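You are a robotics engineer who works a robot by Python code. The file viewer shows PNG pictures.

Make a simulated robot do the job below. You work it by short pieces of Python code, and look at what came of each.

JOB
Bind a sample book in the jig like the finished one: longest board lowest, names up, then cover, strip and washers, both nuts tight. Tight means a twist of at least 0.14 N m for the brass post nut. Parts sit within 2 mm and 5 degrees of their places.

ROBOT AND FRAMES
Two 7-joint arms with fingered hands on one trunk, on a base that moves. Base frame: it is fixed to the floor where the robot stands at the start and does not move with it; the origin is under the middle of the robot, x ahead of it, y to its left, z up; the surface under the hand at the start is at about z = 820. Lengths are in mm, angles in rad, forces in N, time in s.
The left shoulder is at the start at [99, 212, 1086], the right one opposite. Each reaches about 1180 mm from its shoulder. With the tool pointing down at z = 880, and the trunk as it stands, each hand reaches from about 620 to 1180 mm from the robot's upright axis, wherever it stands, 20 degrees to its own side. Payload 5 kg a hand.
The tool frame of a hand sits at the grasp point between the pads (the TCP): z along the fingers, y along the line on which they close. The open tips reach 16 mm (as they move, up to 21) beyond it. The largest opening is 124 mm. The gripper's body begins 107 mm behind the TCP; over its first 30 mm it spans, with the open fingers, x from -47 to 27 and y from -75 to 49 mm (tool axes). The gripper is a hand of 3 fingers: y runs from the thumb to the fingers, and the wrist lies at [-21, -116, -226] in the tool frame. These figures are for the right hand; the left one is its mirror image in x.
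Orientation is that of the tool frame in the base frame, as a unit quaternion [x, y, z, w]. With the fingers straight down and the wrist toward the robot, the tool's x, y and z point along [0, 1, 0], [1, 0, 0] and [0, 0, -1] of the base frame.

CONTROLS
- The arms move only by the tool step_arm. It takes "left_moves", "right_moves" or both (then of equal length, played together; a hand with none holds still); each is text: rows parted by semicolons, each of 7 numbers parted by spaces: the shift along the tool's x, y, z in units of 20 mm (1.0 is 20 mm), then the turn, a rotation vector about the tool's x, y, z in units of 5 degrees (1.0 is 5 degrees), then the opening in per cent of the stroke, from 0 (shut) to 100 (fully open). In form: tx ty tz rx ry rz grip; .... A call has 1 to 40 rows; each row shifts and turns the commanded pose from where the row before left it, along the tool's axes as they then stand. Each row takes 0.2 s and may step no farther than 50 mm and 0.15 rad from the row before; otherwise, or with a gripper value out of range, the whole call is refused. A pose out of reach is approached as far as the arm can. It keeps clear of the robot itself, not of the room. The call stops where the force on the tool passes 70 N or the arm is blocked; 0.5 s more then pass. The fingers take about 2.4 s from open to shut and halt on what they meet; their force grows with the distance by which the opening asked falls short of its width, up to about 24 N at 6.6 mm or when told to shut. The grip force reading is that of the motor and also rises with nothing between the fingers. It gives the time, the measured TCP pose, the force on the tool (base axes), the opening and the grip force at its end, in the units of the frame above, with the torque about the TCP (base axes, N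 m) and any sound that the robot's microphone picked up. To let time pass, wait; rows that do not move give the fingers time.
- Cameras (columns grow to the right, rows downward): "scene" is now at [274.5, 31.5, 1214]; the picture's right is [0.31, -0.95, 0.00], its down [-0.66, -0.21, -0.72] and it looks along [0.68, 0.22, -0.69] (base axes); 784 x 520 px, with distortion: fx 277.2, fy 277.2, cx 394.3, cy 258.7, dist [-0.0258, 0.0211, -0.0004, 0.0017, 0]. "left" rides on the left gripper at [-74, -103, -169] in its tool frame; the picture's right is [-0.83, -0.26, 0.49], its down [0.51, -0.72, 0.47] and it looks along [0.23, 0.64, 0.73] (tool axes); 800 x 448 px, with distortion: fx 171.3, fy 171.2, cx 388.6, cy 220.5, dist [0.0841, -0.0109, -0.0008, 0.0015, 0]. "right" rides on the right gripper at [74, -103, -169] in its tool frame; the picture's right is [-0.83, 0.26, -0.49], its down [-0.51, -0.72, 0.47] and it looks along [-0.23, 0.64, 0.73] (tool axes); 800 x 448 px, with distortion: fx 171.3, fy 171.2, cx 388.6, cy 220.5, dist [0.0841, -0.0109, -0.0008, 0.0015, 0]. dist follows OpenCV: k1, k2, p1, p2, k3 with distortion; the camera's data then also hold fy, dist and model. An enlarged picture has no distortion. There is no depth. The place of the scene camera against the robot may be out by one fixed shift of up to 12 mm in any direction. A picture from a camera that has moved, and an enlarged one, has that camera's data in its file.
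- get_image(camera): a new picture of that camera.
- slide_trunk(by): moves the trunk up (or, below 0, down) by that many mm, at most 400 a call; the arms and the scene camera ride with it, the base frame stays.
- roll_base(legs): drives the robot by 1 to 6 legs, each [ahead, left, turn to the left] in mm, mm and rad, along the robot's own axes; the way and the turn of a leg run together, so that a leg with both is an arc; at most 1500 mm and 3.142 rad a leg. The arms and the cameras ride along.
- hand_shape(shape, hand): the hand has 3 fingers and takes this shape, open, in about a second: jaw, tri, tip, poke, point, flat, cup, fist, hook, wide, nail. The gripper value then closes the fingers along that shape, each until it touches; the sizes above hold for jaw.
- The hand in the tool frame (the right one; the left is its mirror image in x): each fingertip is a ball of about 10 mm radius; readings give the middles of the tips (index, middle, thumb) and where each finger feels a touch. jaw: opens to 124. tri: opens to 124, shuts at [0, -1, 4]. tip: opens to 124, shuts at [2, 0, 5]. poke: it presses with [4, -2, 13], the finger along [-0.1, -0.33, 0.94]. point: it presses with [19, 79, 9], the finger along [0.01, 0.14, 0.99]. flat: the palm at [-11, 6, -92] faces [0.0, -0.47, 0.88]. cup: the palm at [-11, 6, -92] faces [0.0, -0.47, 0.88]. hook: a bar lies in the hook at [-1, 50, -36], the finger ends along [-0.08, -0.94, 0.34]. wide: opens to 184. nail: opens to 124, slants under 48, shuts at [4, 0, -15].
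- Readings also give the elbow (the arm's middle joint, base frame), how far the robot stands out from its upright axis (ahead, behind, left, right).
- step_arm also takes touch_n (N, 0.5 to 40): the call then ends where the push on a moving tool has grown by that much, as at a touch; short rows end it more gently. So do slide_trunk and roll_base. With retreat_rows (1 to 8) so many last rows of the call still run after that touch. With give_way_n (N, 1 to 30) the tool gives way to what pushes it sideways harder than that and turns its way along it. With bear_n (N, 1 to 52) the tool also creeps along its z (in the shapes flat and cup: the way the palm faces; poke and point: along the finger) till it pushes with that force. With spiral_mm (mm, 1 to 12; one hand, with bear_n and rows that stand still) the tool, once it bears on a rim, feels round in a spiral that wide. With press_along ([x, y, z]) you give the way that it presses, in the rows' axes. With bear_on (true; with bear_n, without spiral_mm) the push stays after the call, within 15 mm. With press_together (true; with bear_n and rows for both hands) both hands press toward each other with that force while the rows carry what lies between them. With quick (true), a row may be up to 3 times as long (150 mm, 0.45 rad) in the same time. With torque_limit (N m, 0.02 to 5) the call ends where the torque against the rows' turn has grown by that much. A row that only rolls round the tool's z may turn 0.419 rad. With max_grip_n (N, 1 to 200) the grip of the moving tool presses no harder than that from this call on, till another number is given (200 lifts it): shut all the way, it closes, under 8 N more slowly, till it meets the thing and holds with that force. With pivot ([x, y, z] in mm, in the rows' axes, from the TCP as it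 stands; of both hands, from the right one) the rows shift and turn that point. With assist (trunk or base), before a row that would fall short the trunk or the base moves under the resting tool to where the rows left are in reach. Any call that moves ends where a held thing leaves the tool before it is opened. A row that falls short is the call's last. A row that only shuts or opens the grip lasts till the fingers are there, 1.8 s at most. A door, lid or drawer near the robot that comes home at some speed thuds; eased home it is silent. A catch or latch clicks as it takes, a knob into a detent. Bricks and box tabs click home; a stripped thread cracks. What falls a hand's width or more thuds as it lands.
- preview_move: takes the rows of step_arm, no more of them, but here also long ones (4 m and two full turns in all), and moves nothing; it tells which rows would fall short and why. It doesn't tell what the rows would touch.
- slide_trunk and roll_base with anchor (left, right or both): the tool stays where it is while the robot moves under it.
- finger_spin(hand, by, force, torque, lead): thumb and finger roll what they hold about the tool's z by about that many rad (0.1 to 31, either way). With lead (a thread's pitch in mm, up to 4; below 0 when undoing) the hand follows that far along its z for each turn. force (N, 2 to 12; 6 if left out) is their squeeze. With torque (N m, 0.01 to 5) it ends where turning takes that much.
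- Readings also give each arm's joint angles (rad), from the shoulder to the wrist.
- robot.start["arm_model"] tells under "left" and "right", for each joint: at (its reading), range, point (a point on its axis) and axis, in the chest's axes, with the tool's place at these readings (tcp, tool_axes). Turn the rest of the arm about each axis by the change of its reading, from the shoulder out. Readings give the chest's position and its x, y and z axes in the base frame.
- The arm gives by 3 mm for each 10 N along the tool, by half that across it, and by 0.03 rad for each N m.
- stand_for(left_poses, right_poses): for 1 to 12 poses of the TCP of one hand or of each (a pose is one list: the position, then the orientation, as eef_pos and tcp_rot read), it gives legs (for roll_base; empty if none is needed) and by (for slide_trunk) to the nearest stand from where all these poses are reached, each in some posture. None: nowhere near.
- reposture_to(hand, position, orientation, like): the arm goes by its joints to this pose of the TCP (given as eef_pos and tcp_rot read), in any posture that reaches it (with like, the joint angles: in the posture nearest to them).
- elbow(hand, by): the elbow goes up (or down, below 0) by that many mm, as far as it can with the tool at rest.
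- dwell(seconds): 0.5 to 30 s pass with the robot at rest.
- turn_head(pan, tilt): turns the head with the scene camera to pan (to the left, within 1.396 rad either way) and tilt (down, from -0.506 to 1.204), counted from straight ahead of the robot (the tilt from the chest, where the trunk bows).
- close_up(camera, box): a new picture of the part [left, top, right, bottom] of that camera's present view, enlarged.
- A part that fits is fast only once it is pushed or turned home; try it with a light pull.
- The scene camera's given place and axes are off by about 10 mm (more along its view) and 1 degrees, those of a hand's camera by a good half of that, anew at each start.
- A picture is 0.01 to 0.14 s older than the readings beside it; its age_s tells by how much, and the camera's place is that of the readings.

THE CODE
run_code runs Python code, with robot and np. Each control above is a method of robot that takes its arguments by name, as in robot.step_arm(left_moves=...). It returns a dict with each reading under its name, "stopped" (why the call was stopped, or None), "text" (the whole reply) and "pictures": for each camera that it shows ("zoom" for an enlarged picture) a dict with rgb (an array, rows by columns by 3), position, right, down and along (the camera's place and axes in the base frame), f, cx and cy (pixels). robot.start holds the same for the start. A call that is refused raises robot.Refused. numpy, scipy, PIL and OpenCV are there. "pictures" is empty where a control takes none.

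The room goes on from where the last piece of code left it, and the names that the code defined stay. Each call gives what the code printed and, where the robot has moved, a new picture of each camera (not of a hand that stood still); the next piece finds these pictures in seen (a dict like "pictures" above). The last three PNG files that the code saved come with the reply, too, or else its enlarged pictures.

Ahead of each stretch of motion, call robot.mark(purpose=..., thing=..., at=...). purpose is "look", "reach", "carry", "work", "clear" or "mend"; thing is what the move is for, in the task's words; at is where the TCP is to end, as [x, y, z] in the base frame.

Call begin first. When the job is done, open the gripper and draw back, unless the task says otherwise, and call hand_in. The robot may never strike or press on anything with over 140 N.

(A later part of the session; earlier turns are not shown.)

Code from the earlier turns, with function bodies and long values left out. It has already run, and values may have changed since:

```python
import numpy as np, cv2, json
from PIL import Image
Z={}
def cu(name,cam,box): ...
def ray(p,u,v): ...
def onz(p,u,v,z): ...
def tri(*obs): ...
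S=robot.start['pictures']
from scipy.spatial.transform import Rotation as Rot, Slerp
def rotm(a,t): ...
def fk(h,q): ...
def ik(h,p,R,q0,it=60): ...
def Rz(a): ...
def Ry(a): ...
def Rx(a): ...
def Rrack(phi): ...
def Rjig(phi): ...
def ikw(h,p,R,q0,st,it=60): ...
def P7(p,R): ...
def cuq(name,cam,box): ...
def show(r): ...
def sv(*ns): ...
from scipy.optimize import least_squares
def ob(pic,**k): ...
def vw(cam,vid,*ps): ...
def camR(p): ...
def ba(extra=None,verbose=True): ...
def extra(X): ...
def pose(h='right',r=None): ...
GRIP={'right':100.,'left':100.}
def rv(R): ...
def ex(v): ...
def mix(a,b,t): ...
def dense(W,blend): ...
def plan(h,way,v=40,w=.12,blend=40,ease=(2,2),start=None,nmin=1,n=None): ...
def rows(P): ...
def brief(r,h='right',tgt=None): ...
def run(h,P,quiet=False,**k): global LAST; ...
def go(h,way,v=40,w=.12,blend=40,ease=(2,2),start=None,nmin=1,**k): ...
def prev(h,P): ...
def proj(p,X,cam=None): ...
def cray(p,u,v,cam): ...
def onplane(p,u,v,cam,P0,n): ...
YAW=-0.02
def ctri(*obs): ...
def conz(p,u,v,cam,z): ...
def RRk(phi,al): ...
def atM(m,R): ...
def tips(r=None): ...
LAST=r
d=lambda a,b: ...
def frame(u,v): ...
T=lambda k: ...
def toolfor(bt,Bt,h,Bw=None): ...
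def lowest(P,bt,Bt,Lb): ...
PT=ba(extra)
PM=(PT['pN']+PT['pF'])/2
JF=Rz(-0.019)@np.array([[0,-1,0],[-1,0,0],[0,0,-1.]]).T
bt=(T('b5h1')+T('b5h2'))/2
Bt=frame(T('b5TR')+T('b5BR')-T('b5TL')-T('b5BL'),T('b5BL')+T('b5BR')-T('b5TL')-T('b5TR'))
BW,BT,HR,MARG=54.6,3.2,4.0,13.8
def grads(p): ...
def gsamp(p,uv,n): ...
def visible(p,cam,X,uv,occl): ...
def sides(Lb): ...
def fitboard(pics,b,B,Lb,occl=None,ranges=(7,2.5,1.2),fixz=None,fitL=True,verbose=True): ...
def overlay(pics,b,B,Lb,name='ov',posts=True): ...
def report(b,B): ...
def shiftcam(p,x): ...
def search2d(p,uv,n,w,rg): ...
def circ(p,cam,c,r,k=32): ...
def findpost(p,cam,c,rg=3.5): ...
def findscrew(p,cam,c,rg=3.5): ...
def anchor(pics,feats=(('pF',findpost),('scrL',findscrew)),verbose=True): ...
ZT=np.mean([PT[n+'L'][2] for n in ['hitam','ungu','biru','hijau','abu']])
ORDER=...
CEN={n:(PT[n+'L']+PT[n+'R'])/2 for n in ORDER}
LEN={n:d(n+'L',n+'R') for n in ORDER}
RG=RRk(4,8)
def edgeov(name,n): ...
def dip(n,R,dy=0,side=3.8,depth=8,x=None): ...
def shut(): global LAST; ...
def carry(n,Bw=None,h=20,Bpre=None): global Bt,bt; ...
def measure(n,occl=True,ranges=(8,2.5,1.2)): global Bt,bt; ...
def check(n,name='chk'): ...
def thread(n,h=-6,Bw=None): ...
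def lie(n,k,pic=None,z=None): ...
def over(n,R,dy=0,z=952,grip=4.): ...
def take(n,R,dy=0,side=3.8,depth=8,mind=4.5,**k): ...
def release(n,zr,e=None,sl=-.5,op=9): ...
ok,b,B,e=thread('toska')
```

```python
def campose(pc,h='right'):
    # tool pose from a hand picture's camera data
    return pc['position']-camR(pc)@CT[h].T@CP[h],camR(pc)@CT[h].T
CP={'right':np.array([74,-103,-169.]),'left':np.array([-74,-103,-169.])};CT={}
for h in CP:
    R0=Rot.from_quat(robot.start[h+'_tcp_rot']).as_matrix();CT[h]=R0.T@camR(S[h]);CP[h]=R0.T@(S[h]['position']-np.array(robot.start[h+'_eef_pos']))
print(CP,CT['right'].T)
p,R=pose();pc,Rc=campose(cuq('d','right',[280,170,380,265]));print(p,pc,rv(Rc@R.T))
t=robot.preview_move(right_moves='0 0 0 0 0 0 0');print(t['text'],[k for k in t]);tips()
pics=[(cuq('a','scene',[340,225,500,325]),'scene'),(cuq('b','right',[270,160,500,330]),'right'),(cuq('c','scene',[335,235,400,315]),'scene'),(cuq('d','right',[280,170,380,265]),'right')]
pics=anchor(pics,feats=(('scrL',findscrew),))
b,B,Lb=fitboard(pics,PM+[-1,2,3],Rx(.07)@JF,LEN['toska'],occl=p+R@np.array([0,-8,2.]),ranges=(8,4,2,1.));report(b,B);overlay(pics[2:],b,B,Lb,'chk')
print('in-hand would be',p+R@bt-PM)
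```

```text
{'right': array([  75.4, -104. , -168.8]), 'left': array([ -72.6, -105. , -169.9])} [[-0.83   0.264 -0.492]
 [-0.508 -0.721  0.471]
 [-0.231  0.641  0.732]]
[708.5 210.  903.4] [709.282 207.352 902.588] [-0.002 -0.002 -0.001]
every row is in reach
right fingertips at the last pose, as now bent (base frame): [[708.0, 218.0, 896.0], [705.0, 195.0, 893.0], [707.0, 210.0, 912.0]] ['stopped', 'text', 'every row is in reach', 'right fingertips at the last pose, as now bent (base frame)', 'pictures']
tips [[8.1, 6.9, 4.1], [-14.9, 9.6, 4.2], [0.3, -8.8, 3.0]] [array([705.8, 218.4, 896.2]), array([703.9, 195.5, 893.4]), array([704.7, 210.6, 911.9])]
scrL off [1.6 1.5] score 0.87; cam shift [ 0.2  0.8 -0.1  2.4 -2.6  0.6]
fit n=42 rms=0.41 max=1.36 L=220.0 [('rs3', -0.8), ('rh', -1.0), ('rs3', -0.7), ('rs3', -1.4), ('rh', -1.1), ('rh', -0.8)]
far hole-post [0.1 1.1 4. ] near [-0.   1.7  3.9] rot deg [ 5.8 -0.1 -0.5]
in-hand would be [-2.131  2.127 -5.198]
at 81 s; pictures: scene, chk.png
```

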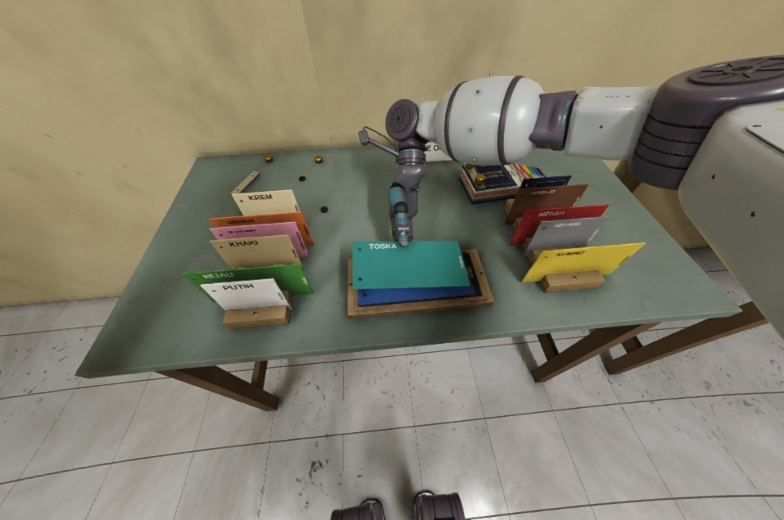

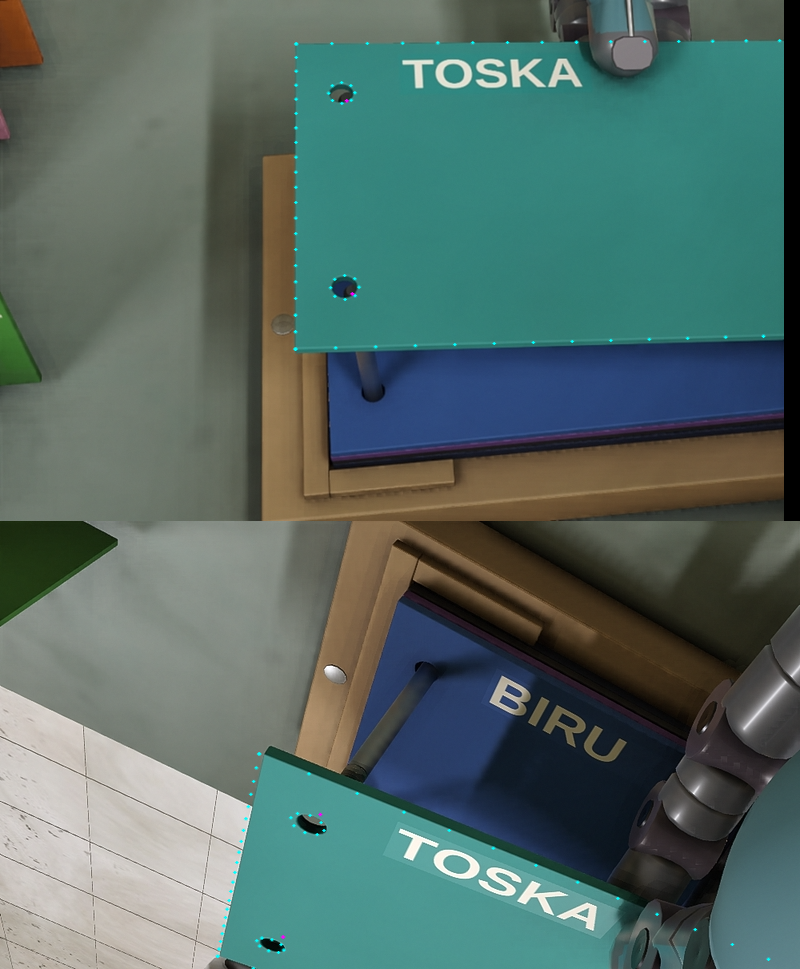

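```python
robot.mark(purpose='mend',thing='board TOSKA',at=[709,208,903])
p,R=pose()
r=go('right',[(p+[.7,-2.,0],Rz(.004)@R)],v=1,ease=(0,0))
b,B,e=check('toska')
```

```text
t=82.0 stop=None p=[712.7 207.6 903.1] F=[0.3, 0.3, 0.9] T=[0.03, -0.02, 0.03] open=0.0 gf=24.3 elbow=[624.6, -138.2, 1168.2] q=[1.929, 0.506, -1.785, 1.374, 2.187, -1.775, 0.942] err=[ 3.5 -0.4 -0.3] [-0.002 -0.002 -0.008]
   right_touch: [[7.8, 1.1, 3.8], [-14.7, 2.1, 4.2], [0.9, -2.2, 3.4]]
   right joints allow a turn about the tool's z of: [1.047, -2.094]
scrL off [ 1.6 -0.3] score 0.87; cam shift [-0.2  0.4  0.3 -0.5 -2.8 -0.5]
fit n=42 rms=0.31 max=0.91 L=220.0 [('rs1', -0.9), ('rh', 0.9), ('rh', -0.7)]
far hole-post [ 0.3 -0.4 -0.4] near [0.2 0.4 0.1] rot deg [ 3.1  0.4 -0.6]
at 82 s; pictures: scene, chk.png
```

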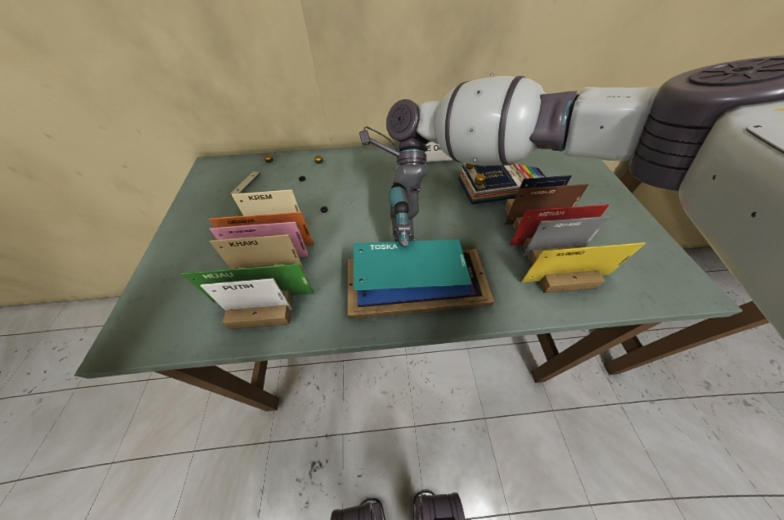

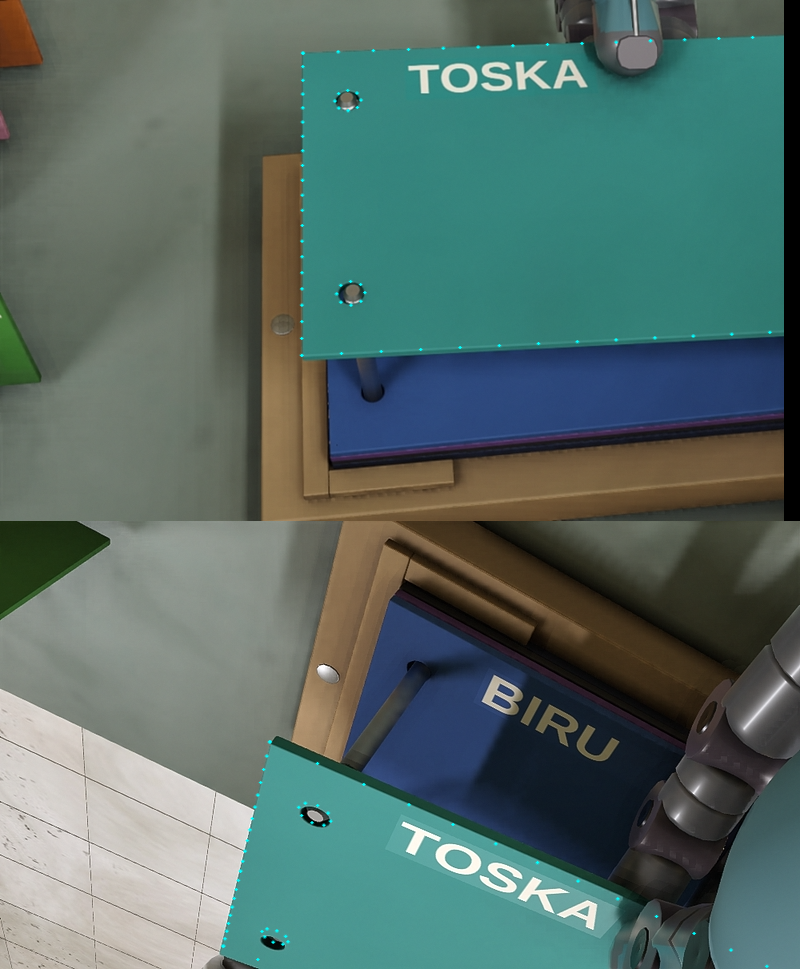

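```python
robot.mark(purpose='carry',thing='board TOSKA',at=[711,207,892])
release('toska',892,None,sl=-.7)
for n in ['st_ungu','st_biru','st_toska']: print([np.r_[findpost(Z[n],'scene',PT[k],1.5)[1]].round(2) for k in('pN','pF')],findscrew(Z[n],'scene',PT['scrL'])[1].round(2),findscrew(Z[n],'scene',PT['scrR'])[1].round(2))
```

```text
t=83.3 stop=None p=[711.5 207.2 891.5] F=[0.2, 0.8, 0.3] T=[0.05, 0.04, -0.01] open=0.0 gf=24.1 elbow=[626.9, -135.4, 1162.1] q=[1.915, 0.503, -1.787, 1.361, 2.175, -1.77, 0.932] err=[-1.2 -0.4 -0.5] [-0.     0.002  0.002]
   right_touch: [[8.1, 0.9, 3.8], [-14.4, 2.2, 3.9], [0.9, -2.1, 4.1]]
   right joints allow a turn about the tool's z of: [1.047, -2.094]
t=85.1 stop=None p=[743.4 186.1 905.5] F=[0.1, 0.2, 0.0] T=[0.0, -0.04, -0.03] open=10.3 gf=0.0 elbow=[629.2, -127.5, 1171.3] q=[1.932, 0.485, -1.791, 1.262, 2.178, -1.829, 0.864] err=[-0.1  1.3  0. ] [-0.001 -0.003 -0.001]
   right joints allow a turn about the tool's z of: [0.873, -1.92]
fit n=12 rms=0.13 max=0.24 L=220.1 []
toska holes off [1.1 0. ] yaw deg 0.54 centre off [2. 0.]
[array([ 0.3 , -1.14]), array([1.01, 1.4 ])] [-0.36 -0.36] [-0.19 -0.41]
[array([ 0.47, -0.96]), array([1.  , 1.39])] [-0.38 -0.17] [-0.2  -0.42]
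[array([ 0.3 , -1.14]), array([0.82, 1.4 ])] [-0.57 -0.36] [-0.41 -0.41]
at 85 s; pictures: scene, right, stack.png
```

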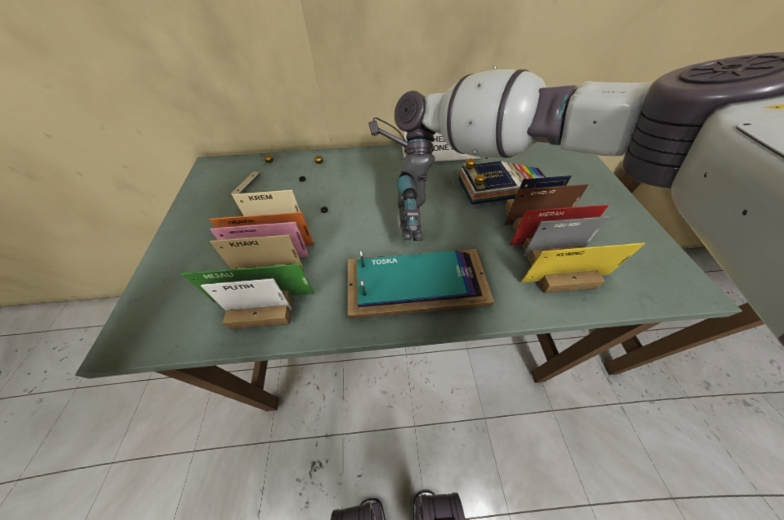

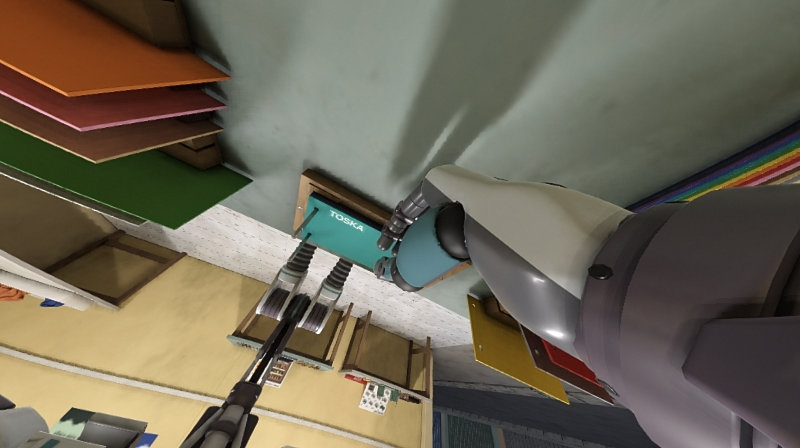

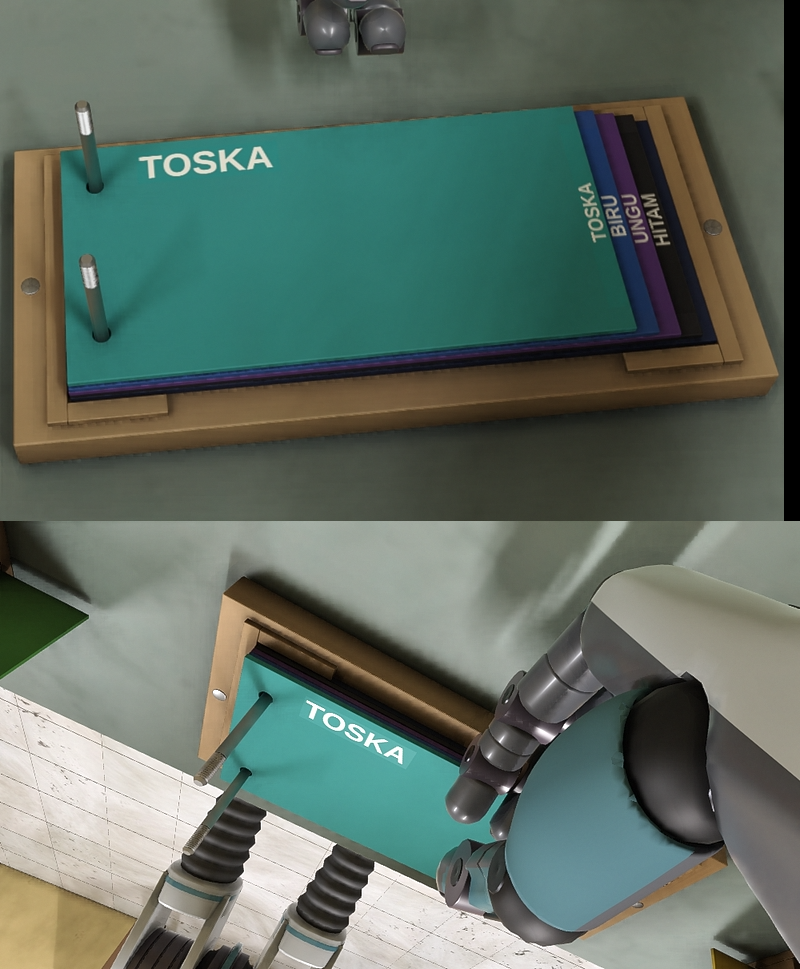

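```python
def look(n,ranges=(4,2,1.),name='chk',lift=0):
    p,R=pose()
    pics=[(cuq('a','scene',[340,222,500,322]),'scene'),(cuq('b','right',[270,160,500,330]),'right'),(cuq('c','scene',[335,232,400,312]),'scene'),(cuq('d','right',[285,175,385,270]),'right')]
    pics=anchor(pics,feats=(('scrL',findscrew),))
    b,B,Lb=fitboard(pics,p+R@bt+[0,0,lift],R@Bt,LEN[n],occl=p+R@np.array([0,-8,2.]),ranges=ranges);report(b,B);overlay(pics[2:],b,B,Lb,name,posts=False)
    return b,B,np.array([b-35*B[:,1]-PT['pF'],b+35*B[:,1]-PT['pN']])
def thread(n,h=-6,Bw=None,force2=False):
    global bt,Bt
    Bw=JF if Bw is None else Bw
    off=np.zeros(3);off[:2]=-(Bw[:,2]*BT*.75)[:2]   # aim with the hole's lower rim
    p,R=pose();e=p+R@bt-PM-off;ya=rv(R@Bt@Bw.T)
    if force2 or np.linalg.norm(e[:2])>1.3 or np.linalg.norm(ya)>.02:
        p1,R1=toolfor(bt,Bt,7.5,Bw);go('right',[(p1+off+[0,0,2],R1),(p1+off,R1)],v=4.5,blend=0,ease=(1,1))
        b,B,_=look(n,name='pre');p,R=pose();bt=R.T@(b-p);Bt=R.T@B
        p1,R1=toolfor(bt,Bt,6.5,Bw)
        ya=rv(B@Bw.T);R1=Rz(-ya[2])@R;p1=PM+[0,0,6.5]-R1@bt
    else: p1,R1=toolfor(bt,Bt,10,Bw)
    p2=PM+[0,0,h]-R1@bt
    r=go('right',[(p1+off,R1),(p2+off*.7,R1)],v=3.5,blend=0,ease=(1,1))
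    b,B,e=look(n,ranges=(7,3,1.5,1),lift=2);ok=(e[:,2]<min(h+4,.8)).all() and (np.linalg.norm(e[:,:2],axis=1)<2.2).all();print('threaded' if ok else 'NOT threaded');return ok,b,B,e
def release(n,zr,e=None,sl=0.,op=5.5):
    p,R=pose();dx=np.zeros(3) if e is None else np.r_[-e[:,:2].mean(0)*.5,0]
    if p[2]-zr>2: r=go('right',[(p+dx+[0,0,zr-p[2]],R)],v=5,ease=(1,1),touch_n=3)
    p,R=pose()
    robot.mark(purpose='clear',thing='board '+n.upper() if n!='cover' else 'cover',at=[float(round(v)) for v in p+[34,34*sl,16]])
    r=run('right',[(p,R,0)]+[(p+[a,a*sl,c],R,op) for a,c in[(0,4),(3,4.5),(7,4.5),(10.5,4.5),(14,4.5),(17.5,4.5),(22,5),(29,9),(34,16)]])
    cuq('st_'+n,'scene',[345,236,495,320]);cuq('sr_'+n,'right',[270,150,450,300]);Image.fromarray(np.vstack([np.pad(Z['st_'+n]['rgb'],((0,0),(0,16),(0,0))),Z['sr_'+n]['rgb']])).save('stack.png')
    try: lie(n,ORDER.index(n))
    except Exception as ex_: print(ex_)
    import os;os.remove('lie.png')
r=over('hijau',RG,dy=0)
```

```text
t=89.0 stop=None p=[663.7 518.1 954.2] F=[-0.2, 0.2, -0.1] T=[-0.02, 0.0, 0.01] open=6.9 gf=0.1 elbow=[659.0, 113.4, 1346.3] q=[2.318, -0.023, -1.929, 2.068, 0.932, -1.513, 2.251] err=[-1.6 -0.6 -2.3] [-0.001  0.004  0.008]
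   right joints allow a turn about the tool's z of: [1.047, -6.283]
at 89 s; pictures: scene, right, ov.png
```

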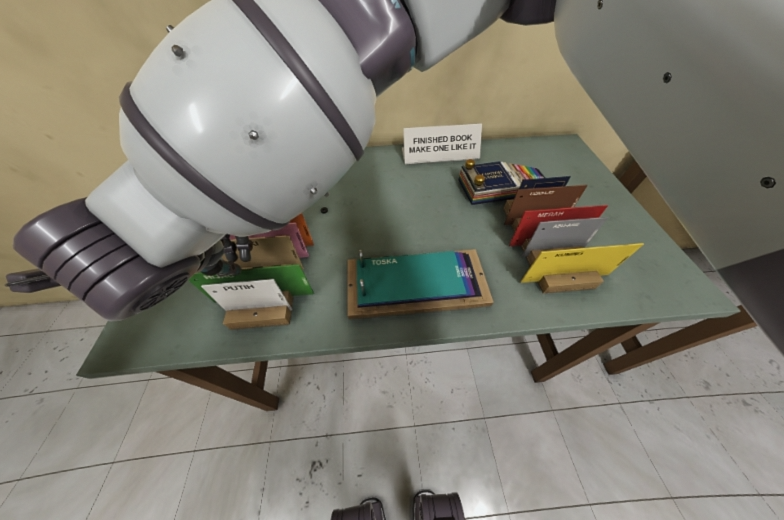

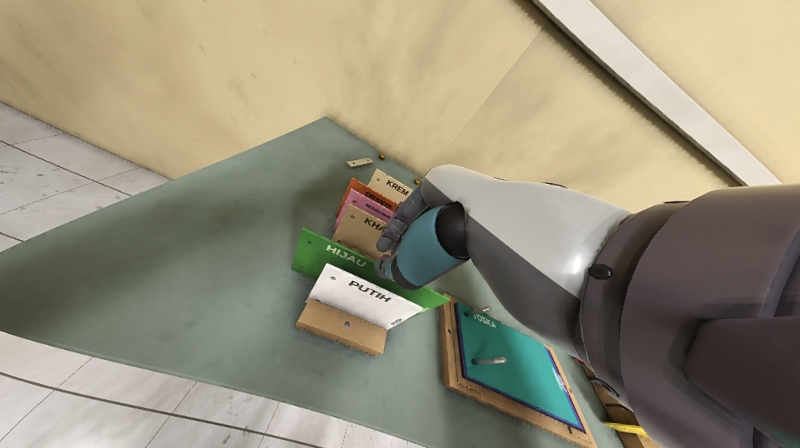

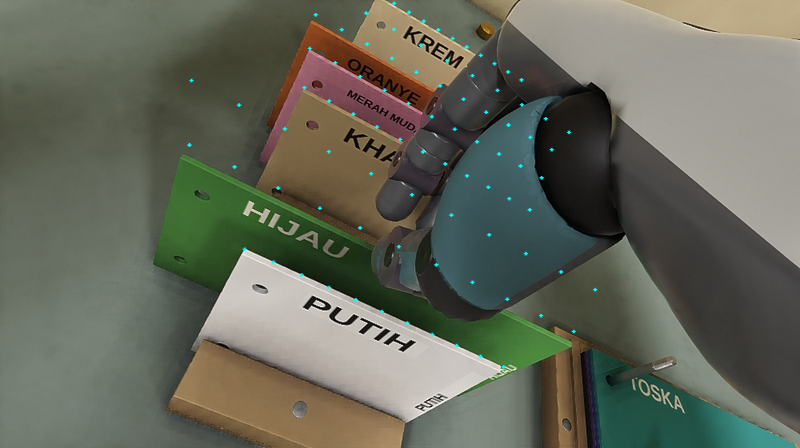

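```python
def lean(n,name='b',cam='right'):
    p=Z[name];t=np.linspace(.02,.98,60);E=PT[n+'L']+np.outer(t,PT[n+'R']-PT[n+'L']);E[:,2]=ZT;E[:,0]=CEN[n][0]-YAW*(E[:,1]-CEN[n][1])
    S_=np.arange(-11,11.1,.25);sc=[]
    for s in S_:
        tot=0
        for o in(-1.6,1.6):
            X=E+[s+o,0,0];uv=proj(p,X,cam);ok=visible(p,cam,X,uv,None);d_=uv[-1]-uv[0];d_/=np.linalg.norm(d_)
            tot+=np.tanh(gsamp(p,uv[ok],np.array([-d_[1],d_[0]]))/.02).mean()*(1 if o>0 else .6)
        sc.append(tot)
    s=S_[np.argmax(sc)];im=p['rgb'].copy()
    for u in proj(p,E[::4]+[s,0,0],cam): cv2.circle(im,tuple(np.rint(u*8).astype(int).tolist()),10,(255,0,255),-1,cv2.LINE_AA,3)
    Image.fromarray(im).save('ln.png');print('lean',n,s,round(max(sc),2));return s
def dip(n,R,dy=0,side=0,depth=8,ln=0):
    c=CEN[n].copy();c[1]+=dy;c[0]-=YAW*dy;x0=c[0]+ln;x1=c[0]-side+(ln*.3 if side==0 else 0)
    r=go('right',[(atM((x0,c[1],ZT+9),R),R,4),(atM((x0,c[1],ZT+1),R),),(atM((x0+(x1-x0)*.25,c[1],ZT-2.5),R),),(atM((x0+(x1-x0)*.65,c[1],ZT-5.5),R),),(atM((x1,c[1],ZT-depth),R),)],v=4.5,blend=[5,0,0,0,0],ease=(0,2),touch_n=4);tips();return r
def take(n,R,dy=0,side=0,depth=8,ln=0,mind=4,**k):
    r=dip(n,R,dy=dy,side=side,depth=depth,ln=ln);p,R_=pose();dd=[ZT-(p+R_@np.array(t))[2] for t in r['right_fingertips']];print('depths',np.round(dd,1))
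    if min(dd)<mind: print('too shallow');return False
    r=shut()
    if r['right_grasp_force']<15: return False
    r=carry(n,**k)
    if r is None: return False
    measure(n);return True
ln=lean('hijau')
if -10<ln<-4: take('hijau',RG,depth=8.5,ln=ln)
```

```text
lean hijau -7.5 1.56
t=90.6 stop=None p=[663.1 518.4 935.1] F=[0.1, 0.7, 0.0] T=[-0.02, 0.01, 0.0] open=6.9 gf=0.0 elbow=[670.2, 103.0, 1307.1] q=[2.257, -0.014, -1.909, 2.068, 0.878, -1.573, 2.238] err=[ 0.1 -0.3  2.6] [ 0.001 -0.006 -0.002]
   right joints allow a turn about the tool's z of: [1.047, -6.283]
tips [[7.7, 12.3, 5.2], [-14.9, 12.1, 5.0], [-0.5, -13.1, 2.4]] [array([676.2, 526. , 932.3]), array([675.5, 503.5, 930.9]), array([650.5, 518.5, 930.8])]
depths [4.2 5.6 5.7]
t=91.8 stop=None p=[663.  518.5 935.2] F=[-0.3, -0.2, -0.4] T=[-0.04, 0.03, -0.02] open=1.5 gf=23.8 elbow=[670.2, 103.0, 1307.1] q=[2.257, -0.014, -1.909, 2.068, 0.878, -1.573, 2.238]
   left_mean force: [-0.1, -0.11, 0.4]
   right_mean force: [-0.11, 0.01, 0.45]
   right_touch: [[7.8, 1.8, 2.8], [-14.8, 1.2, 2.9], [0.2, -2.6, 4.0]]
   right joints allow a turn about the tool's z of: [1.047, -6.283]
tips [[9.2, 8.0, 5.1], [-14.4, 8.9, 3.8], [-0.4, -9.0, 2.4]] [array([671.9, 527.8, 932. ]), array([672. , 504.1, 931.7]), array([654.4, 518.5, 931.5])]
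rows 26 lowest edge 962 gu 91.9 depth 5.8
t=97.4 stop=None p=[714.5 208.7 931.6] F=[0.4, -0.6, -0.6] T=[0.02, -0.03, -0.01] open=0.3 gf=23.9 elbow=[626.3, -139.9, 1156.9] q=[1.915, 0.517, -1.679, 1.386, 2.175, -1.859, 0.993] err=[ 0.1 -2.1  0.8] [-0.003  0.006  0.003]
   right_touch: [[9.2, 1.0, 4.9], [-15.6, 1.6, 3.3], [0.7, -1.9, 4.0]]
   right joints allow a turn about the tool's z of: [1.047, -2.269]
tips [[9.4, 6.7, 5.2], [-14.6, 7.3, 4.2], [-0.3, -8.7, 3.2]] [array([710.6, 218.5, 924.6]), array([709.7, 194.5, 923.9]), array([710.6, 208.7, 940. ])]
pF off [0.8 0.7] score 0.81; scrL off [0.1 0.5] score 0.91; cam shift [ 0.   0.8 -0.1 -0.2  0.6  1.5]
fit n=42 rms=0.16 max=0.40 L=211.1 []
far hole-post [-0.4  0.6 25.9] near [-0.5  0.1 28.4] rot deg [1.2 2.1 0.4]
grip in board frame [ 94.8 -50.9   2. ]
at 97 s; pictures: scene, right, ln.png, ov.png
```

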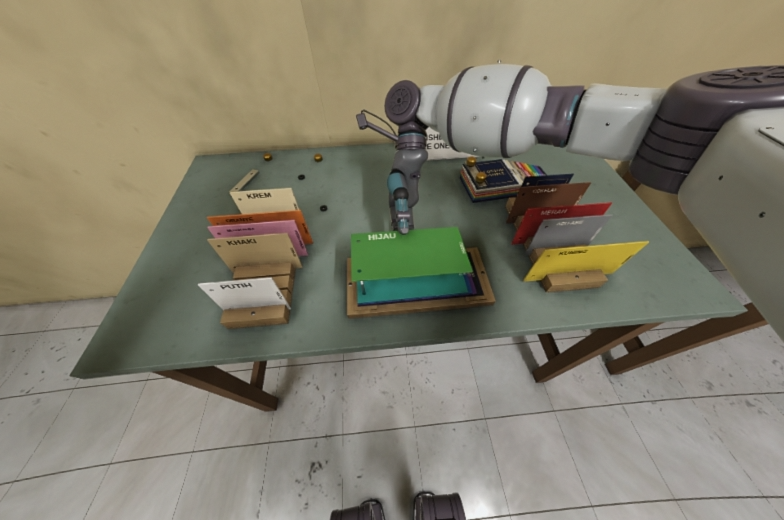

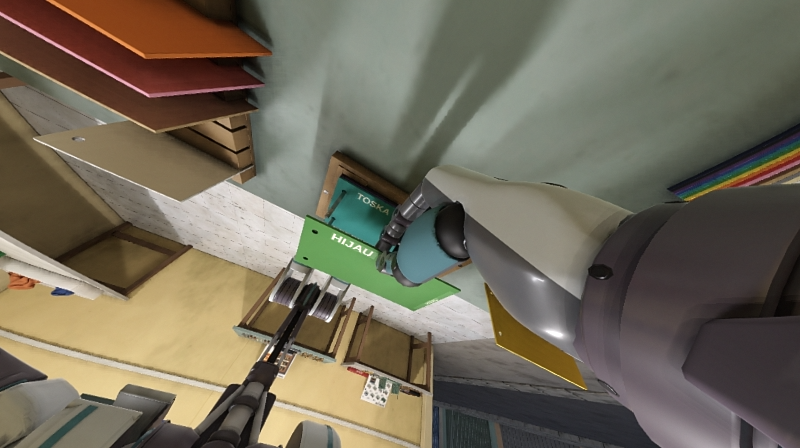

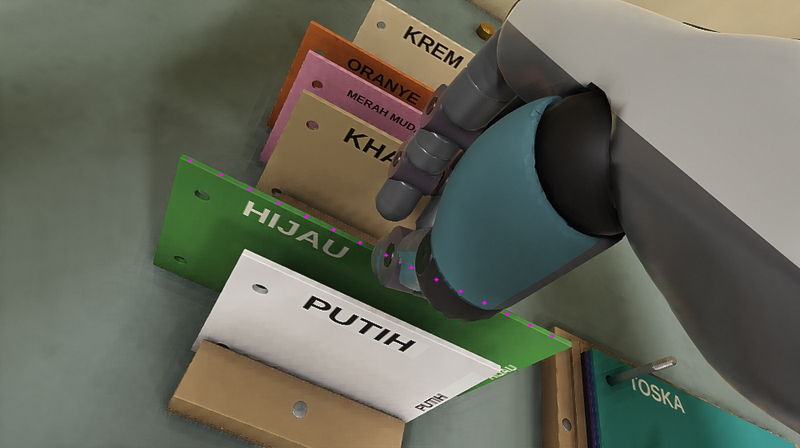

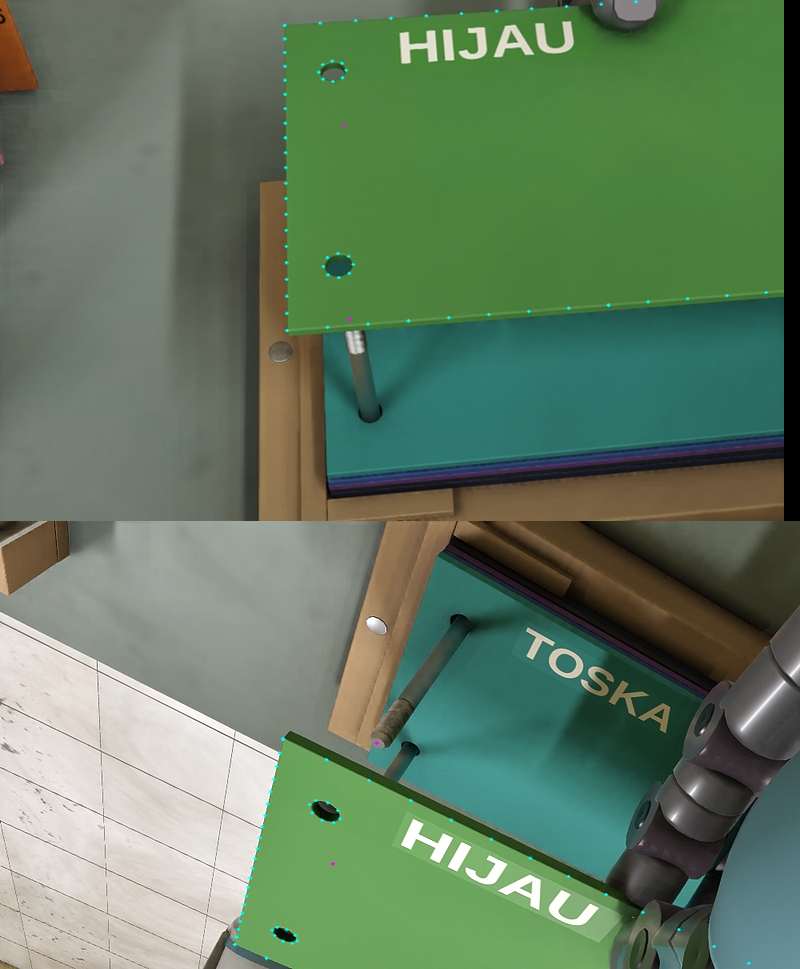

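```python
def rawpose(h='right',r=None):
    r=r or LAST
    return np.array(r[h+'_eef_pos'],float),Rot.from_quat(r[h+'_tcp_rot']).as_matrix()
EST={h:rawpose(h) for h in('left','right')}
def pose(h='right',r=None): return EST[h][0].copy(),EST[h][1].copy()
def upd(h,r,pred=None,g=.3):
    m=rawpose(h,r)
    if pred is None or r['stopped'] or np.linalg.norm(m[0]-pred[0])>6: EST[h]=m
    else: EST[h]=(pred[0]+g*(m[0]-pred[0]),ex(g*rv(m[1]@pred[1].T))@pred[1])
def brief(r,h='right',tgt=None):
    p,R=rawpose(h,r)
    s='t=%s p=%s F=%s T=%s open=%s gf=%s elbow=%s'%(r['time'],p,r[h+'_force'],r[h+'_ft_torque'],r[h+'_opening'],r[h+'_grasp_force'],np.round(r[h+'_elbow']))
    if tgt is not None: s+=' err=%s %s'%((p-tgt[0]).round(1),rv(R@tgt[1].T).round(3))
    std=('time','left_','right_','trunk travel','robot x','stands out','chest','head pan','right joints allow','left joints allow')
    s+=''.join('\n   '+l for l in r['text'].split('\n') if not l.startswith(std) or l.startswith((h+'_touch',h+'_mean')))
    print(s)
def run(h,P,quiet=False,**k):
    global LAST
    r=robot.step_arm(**{h+'_moves':rows(P)},**k);LAST=r;GRIP[h]=P[-1][2];upd(h,r,None if 'bear_n' in k or 'give_way_n' in k else P[-1])
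    if not quiet: brief(r,h,P[-1])
    return r
def shut(h='right',**k):
    p,R=pose(h);return run(h,[(p,R,GRIP[h]),(p,R,0)],**k)
ok,b,B,e=thread('hijau')
if ok: release('hijau',893,e)
```

```text
t=98.8 p=[714.8 210.  916.4] F=[-1.3, 0.1, -0.7] T=[0.01, 0.01, 0.0] open=0.3 gf=24.0 elbow=[ 623. -141. 1156.] err=[0.4 2.1 0.5] [ 0.004 -0.002 -0.008]
   right_touch: [[9.3, 1.0, 4.6], [-15.4, 0.5, 2.9], [-0.1, -2.4, 3.8]]
scrL off [2.4 0.2] score 0.91; cam shift [-0.1  0.7  0.3  0.2 -4.3 -0.3]
fit n=42 rms=0.56 max=1.52 L=210.0 [('ss3', 1.2), ('ss3', 1.5), ('sh', 1.2), ('sh', 1.2), ('ss3', 1.3), ('ss3', 1.3), ('sh', 1.2), ('sh', 1.0)]
far hole-post [1.5 0.5 7.4] near [1.4 1.1 7.1] rot deg [ 0.2 -0.2 -0.5]
t=100.0 p=[713.7 210.  903. ] F=[0.5, -1.7, 0.6] T=[0.1, -0.03, -0.01] open=0.7 gf=23.9 elbow=[ 624. -138. 1149.] err=[-0.1  1.8  0.2] [ 0.005 -0.001 -0.005]
   right_touch: [[7.9, -0.7, 3.9], [-15.5, 2.9, 4.0], [0.5, -2.0, 4.1]]
scrL off [1.3 0.4] score 0.88; cam shift [ 0.   0.5  0.1  0.6 -2.2  0.1]
fit n=42 rms=0.40 max=1.15 L=222.7 [('ss3', 1.2), ('sh', 0.9), ('sh', 0.7), ('rh', -0.7), ('ss3', 0.7), ('ss3', 1.0), ('sh', 0.8), ('sh', 0.6)]
far hole-post [ 0.9 -0.1  3.1] near [0.8 0.7 3.5] rot deg [ 5.   0.3 -0.6]
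NOT threaded
at 100 s; pictures: scene, right, pre.png, chk.png
```

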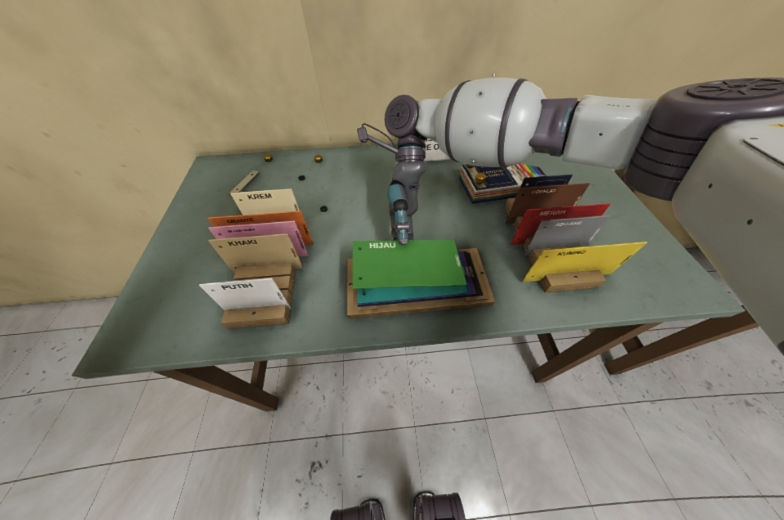

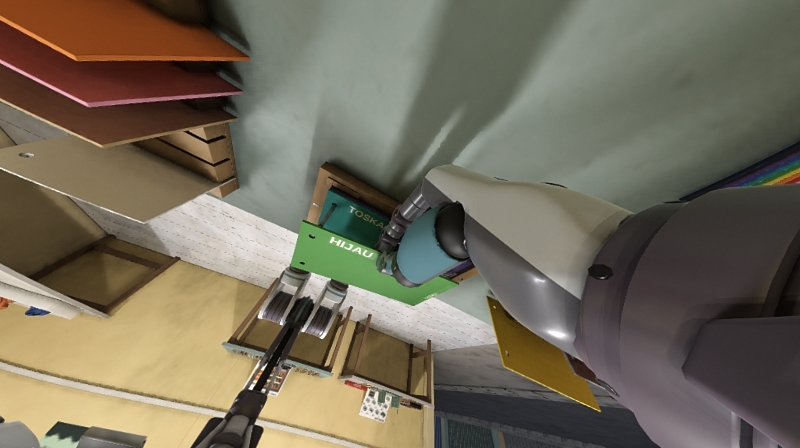

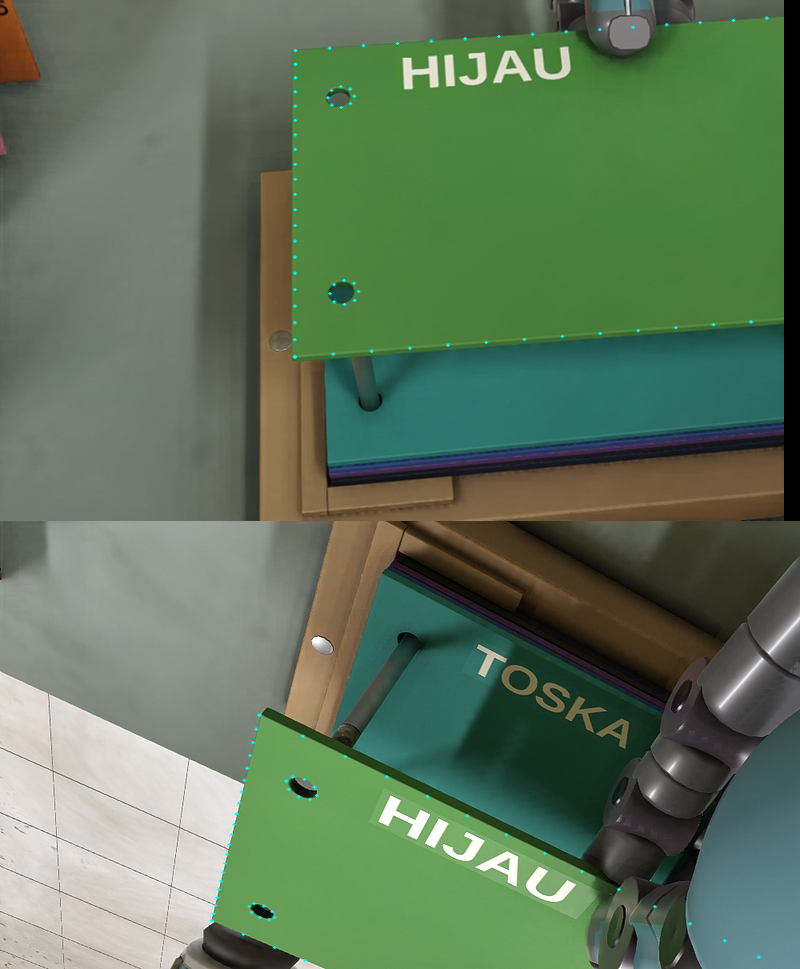

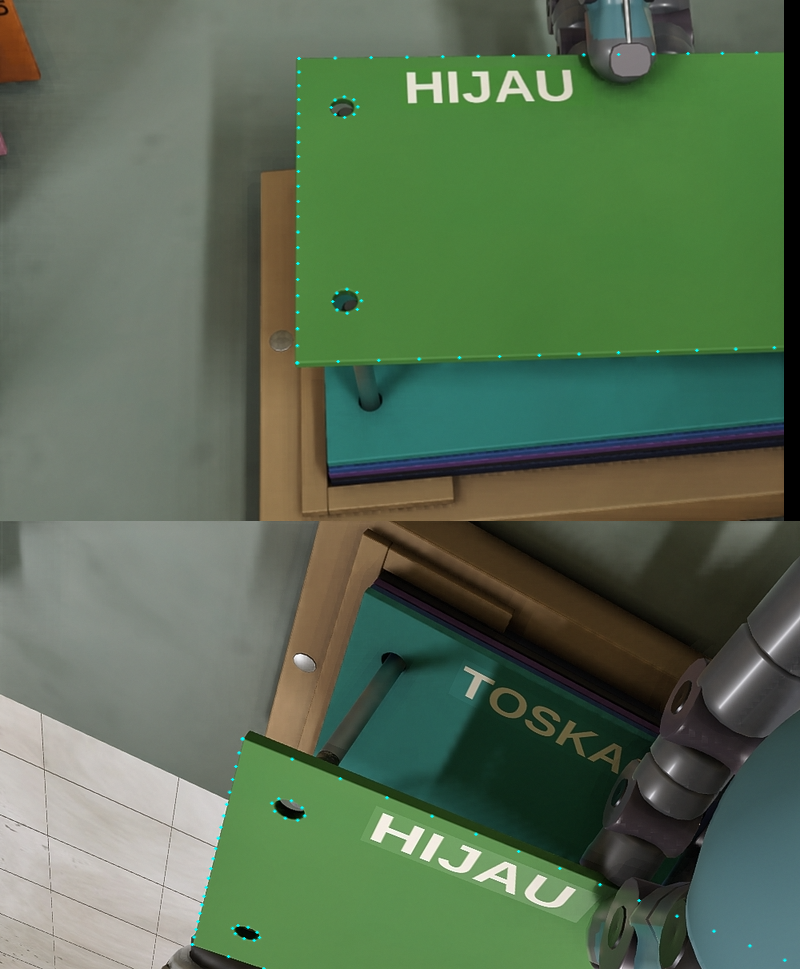

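```python
def shiftcam(p,x,piv=None):
    q={k:v for k,v in p.items()};dR=ex(np.array(x[3:])/1000);piv=p['position'] if piv is None else piv
    q['position']=piv+dR@(p['position']-piv)+np.array(x[:3]);q['right'],q['down'],q['along']=(dR@camR(p)).T;return q
def anchor(pics,feats=(('pF',findpost),('scrL',findscrew)),verbose=True):
    p=[q for q,c in pics if c=='right'][-1];F=[];piv=pose()[0]
    for k,fn in feats:
        u,d,g=fn(p,'right',PT[k],4.5);F.append((PT[k],u))
        if verbose: print(k,'off',d.round(1),round(g,2),end='; ')
    s=least_squares(lambda x:np.r_[np.concatenate([(proj(shiftcam(p,x,piv),X,'right')[0]-u)/1. for X,u in F]),x[:3]/1.3,x[3:]/4.],np.zeros(6),loss='soft_l1')
    ps=[q for q,c in pics if c=='scene'][-1];u,d,g=findscrew(ps,'scene',PT['scrL'],2);d=d-[-.42,-.3]
    if g<.7: d=d*0
    sh=-(ps['right']*d[0]+ps['down']*d[1])*.93
    if verbose: print('hand shift',s.x.round(1),'scene off',d.round(2),round(g,2))
    return [(shiftcam(q,s.x,piv),c) if c=='right' else (shiftcam(q,np.r_[sh,0,0,0]),c) for q,c in pics]
_fit0=fitboard
def fitboard(pics,b,B,Lb,occl=None,ranges=(7,2.5,1.2),fixz=None,fitL=True,verbose=True):
    b=np.array(b,float);B=B.copy();L0=Lb;ys=0.
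    for rg in ranges:
        M=[]
        for p,cam in pics:
            bb=b+[0,ys*(cam=='right'),0]
            o=B.T@(cray(p,0,0,cam)[0]-bb)
            for si,(a,c,N) in enumerate(sides(Lb)):
                t=np.linspace(.04,.96,50);Q=a+np.outer(t,c-a);X=bb+Q@B.T;uv=proj(p,X,cam);ok=visible(p,cam,X,uv,occl)
                if ok.sum()<10: continue
                t=t[ok];Q=Q[ok];X=X[ok];uv=uv[ok];d=uv[-1]-uv[0];d/=np.linalg.norm(d);n=np.array([-d[1],d[0]])
                sc=p['f']/np.linalg.norm(X.mean(0)-p['position']);two=(o-a)@N>0
                uv2=proj(p,X+B[:,2]*BT,cam);S=np.arange(-rg*sc,rg*sc+.01,.5)
                f=lambda u:np.tanh(gsamp(p,u[:,None]+S[None,:,None]*n,n[None,None])/.03)
                G=f(uv)*.5+f(uv2) if two else f(uv)
                s_=(uv-uv[0])@d;s_/=s_[-1];k=np.arange(len(S))
                idx=np.rint(k[:,None,None]*(1-s_)+k[None,:,None]*s_).astype(int)
                sco=G[np.arange(len(t)),idx].mean(-1)-0.03*((S[:,None]/S[-1])**2+(S[None]/S[-1])**2)
                i,j=np.unravel_index(sco.argmax(),sco.shape);ln=np.linalg.norm(X[-1]-X[0])
                for q,u,s in((Q[0],uv[0],S[i]),(Q[-1],uv[-1],S[j])):
                    M.append((p,cam,q,(q[0]+MARG)/Lb,u+n*s,n,min(1,ln/100)**.5/sc*(1.5 if si==3 else .6 if si==1 else 1),'s%d'%si))
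            if rg<4 and b[2]>PM[2]+1.5:
              for hv in(-35,35):
                th=np.linspace(0,2*np.pi,40,endpoint=False);N=np.c_[np.cos(th),np.sin(th),0*th];Q=N*HR+[0,hv,0];X=bb+Q@B.T;uv=proj(p,X,cam)
                if not visible(p,cam,X,uv,occl).all(): continue
                tg=np.roll(uv,-1,0)-np.roll(uv,1,0);n=np.c_[-tg[:,1],tg[:,0]];n/=np.linalg.norm(n,axis=1)[:,None]
                sc=p['f']/np.linalg.norm(X.mean(0)-p['position']);S=np.arange(-min(rg,1.2)*sc,min(rg,1.2)*sc+.01,.5);D=np.stack(np.meshgrid(S,S),-1).reshape(-1,2)
                wall=((o-Q)*N).sum(1)<0
                g=np.tanh(gsamp(p,uv[None]+D[:,None],n[None])/.03)@np.where(wall,.5,1.);dd=D[g.argmax()];c0=np.array([0,hv,0.]);u=proj(p,bb+B@c0,cam)[0]+dd
                for nn in np.eye(2): M.append((p,cam,c0,0,u,nn,1./sc,'h'))
        def rs(x):
            B2=ex(x[3:6]/100)@B;b2=b+x[:3]
            e=[(proj(p,b2+[0,(ys+x[7])*(cam=='right'),0]+B2@(q+[fr*x[6],0,0]),cam)[0]-u)@n*w/.3 for p,cam,q,fr,u,n,w,_ in M]
            e+=[(Lb+x[6]-L0)/(.7 if fitL else .01),(ys+x[7])/2]+list(x[:6]/20)
            if fixz is not None: e+=[(b2[2]-fixz)/.02,B2[2,0]*5000,B2[2,1]*5000]
            return np.array(e)
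        nM=len(M)
        def rho(z):
            r=np.array([np.log1p(z),1/(1+z),-1/(1+z)**2]);r[0,nM:]=z[nM:];r[1,nM:]=1;r[2,nM:]=0;return r
        s=least_squares(rs,np.zeros(8),loss='soft_l1');s=least_squares(rs,s.x,loss=rho);x=s.x;e=rs(x)[:len(M)]*.3
        b=b+x[:3];B=ex(x[3:6]/100)@B;Lb+=x[6];ys+=x[7]
    if verbose: print('fit n=%d rms=%.2f max=%.2f L=%.1f ys=%.1f'%(len(M),np.sqrt((e**2).mean()),np.abs(e).max(),Lb,ys),[(m[1][0]+m[7],round(float(v),1)) for m,v in zip(M,e) if abs(v)>.6])
    return b,B,Lb
btS,BtS=bt.copy(),Bt.copy()
p,R=pose();bt=R.T@(b-p);Bt=R.T@B
b,B,e=look('hijau')
```

```text
scrL off [1.2 0.5] 0.89; hand shift [ 0.1  1.   0.2  0.7  0.  -0.5] scene off [-0. -0.] 0.56
fit n=42 rms=0.12 max=0.33 L=210.9 ys=-0.8 []
far hole-post [0.9 0.6 3.2] near [0.8 1.3 3.6] rot deg [ 5.2  0.3 -0.5]
at 100 s; pictures: chk.png
```

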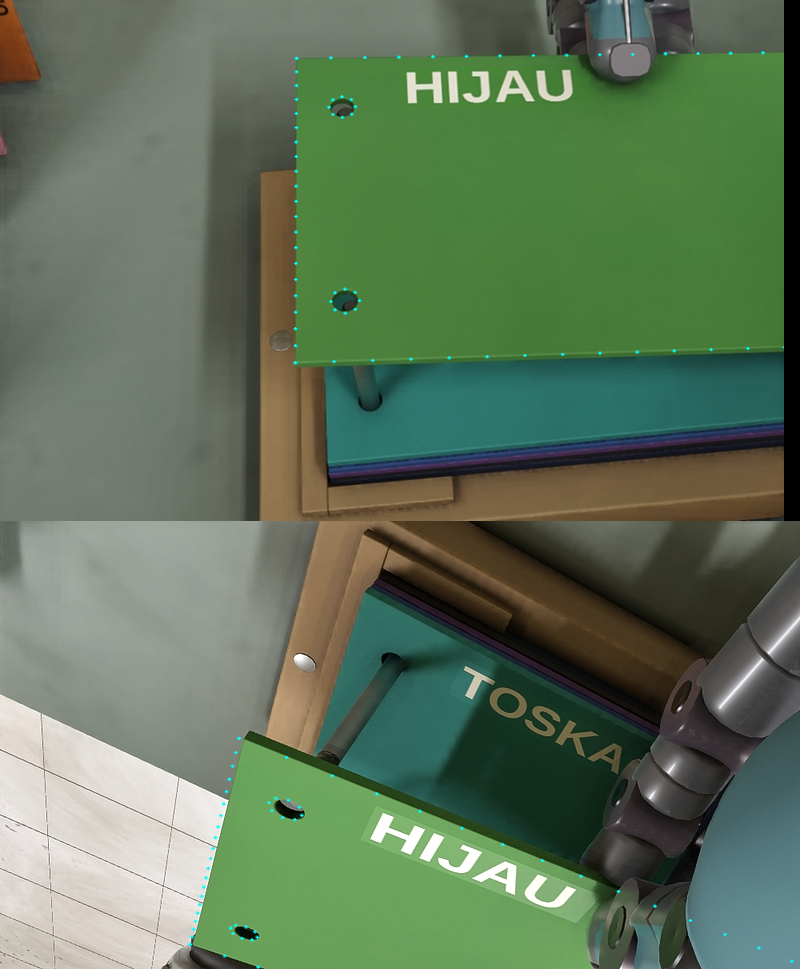

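```python
def nudge(n,e,B,dz=0):
    global bt,Bt
    p,R=pose();m=e.mean(0);ya=rv(B@JF.T)[2]
    robot.mark(purpose='mend',thing='board '+n.upper(),at=[float(round(v)) for v in p])
    hm=PM+m;dR=Rz(-ya*.7);p2=hm+dR@(p-hm)+[-m[0]*1.1,-m[1]*1.1-.2,dz]
    go('right',[(p2,dR@R)],v=1,ease=(0,0))
    b,B,e=look(n,ranges=(7,3,1.5,1),lift=-2);ok=(e[:,2]<1.5).all() and (np.linalg.norm(e[:,:2],axis=1)<1.8).all();print('threaded' if ok else 'NOT threaded');return ok,b,B,e
ok,b,B,e=nudge('hijau',e,B)
if ok:
    robot.mark(purpose='carry',thing='board HIJAU',at=[713,208,893]);release('hijau',893,e)
```

```text
t=100.5 p=[713.  208.2 902.8] F=[0.2, 0.0, -1.1] T=[-0.03, -0.01, -0.02] open=0.7 gf=24.4 elbow=[ 624. -138. 1149.] err=[-0.5  0.4 -0.1] [-0.005 -0.    -0.002]
   right_touch: [[7.8, 0.8, 4.0], [-15.6, 1.8, 3.9], [-0.1, -2.4, 3.0]]
scrL off [1.  0.7] 0.88; hand shift [ 0.2  0.9  0.   0.5 -0.1 -0.6] scene off [-0. -0.] 0.56
fit n=26 rms=0.10 max=0.28 L=211.0 ys=-1.0 []
far hole-post [ 0.1  0.1 -1.1] near [-0.1  0.2 -2. ] rot deg [ 2.9 -0.7 -0. ]
threaded
t=101.5 p=[714.2 209.2 892. ] F=[0.3, -0.1, -0.8] T=[0.01, -0.01, 0.02] open=0.7 gf=24.2 elbow=[ 622. -136. 1143.] err=[ 0.9  1.4 -1. ] [-0.003 -0.    -0.002]
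   right_touch: [[8.1, 1.1, 4.3], [-16.1, 2.7, 3.9], [0.8, -1.5, 3.4]]
t=103.8 p=[748.1 207.9 908.7] F=[-0.3, -0.8, -0.1] T=[0.06, 0.0, 0.05] open=6.9 gf=0.0 elbow=[ 636. -116. 1154.] err=[ 0.5 -0.4  0. ] [-0.003 -0.001 -0.   ]
fit n=8 rms=0.08 max=0.11 L=210.8 ys=0.0 []
hijau holes off [ 0.  -0.1] yaw deg 0.6 centre off [ 1.  -0.1]
at 104 s; pictures: scene, right, chk.png, stack.png
```

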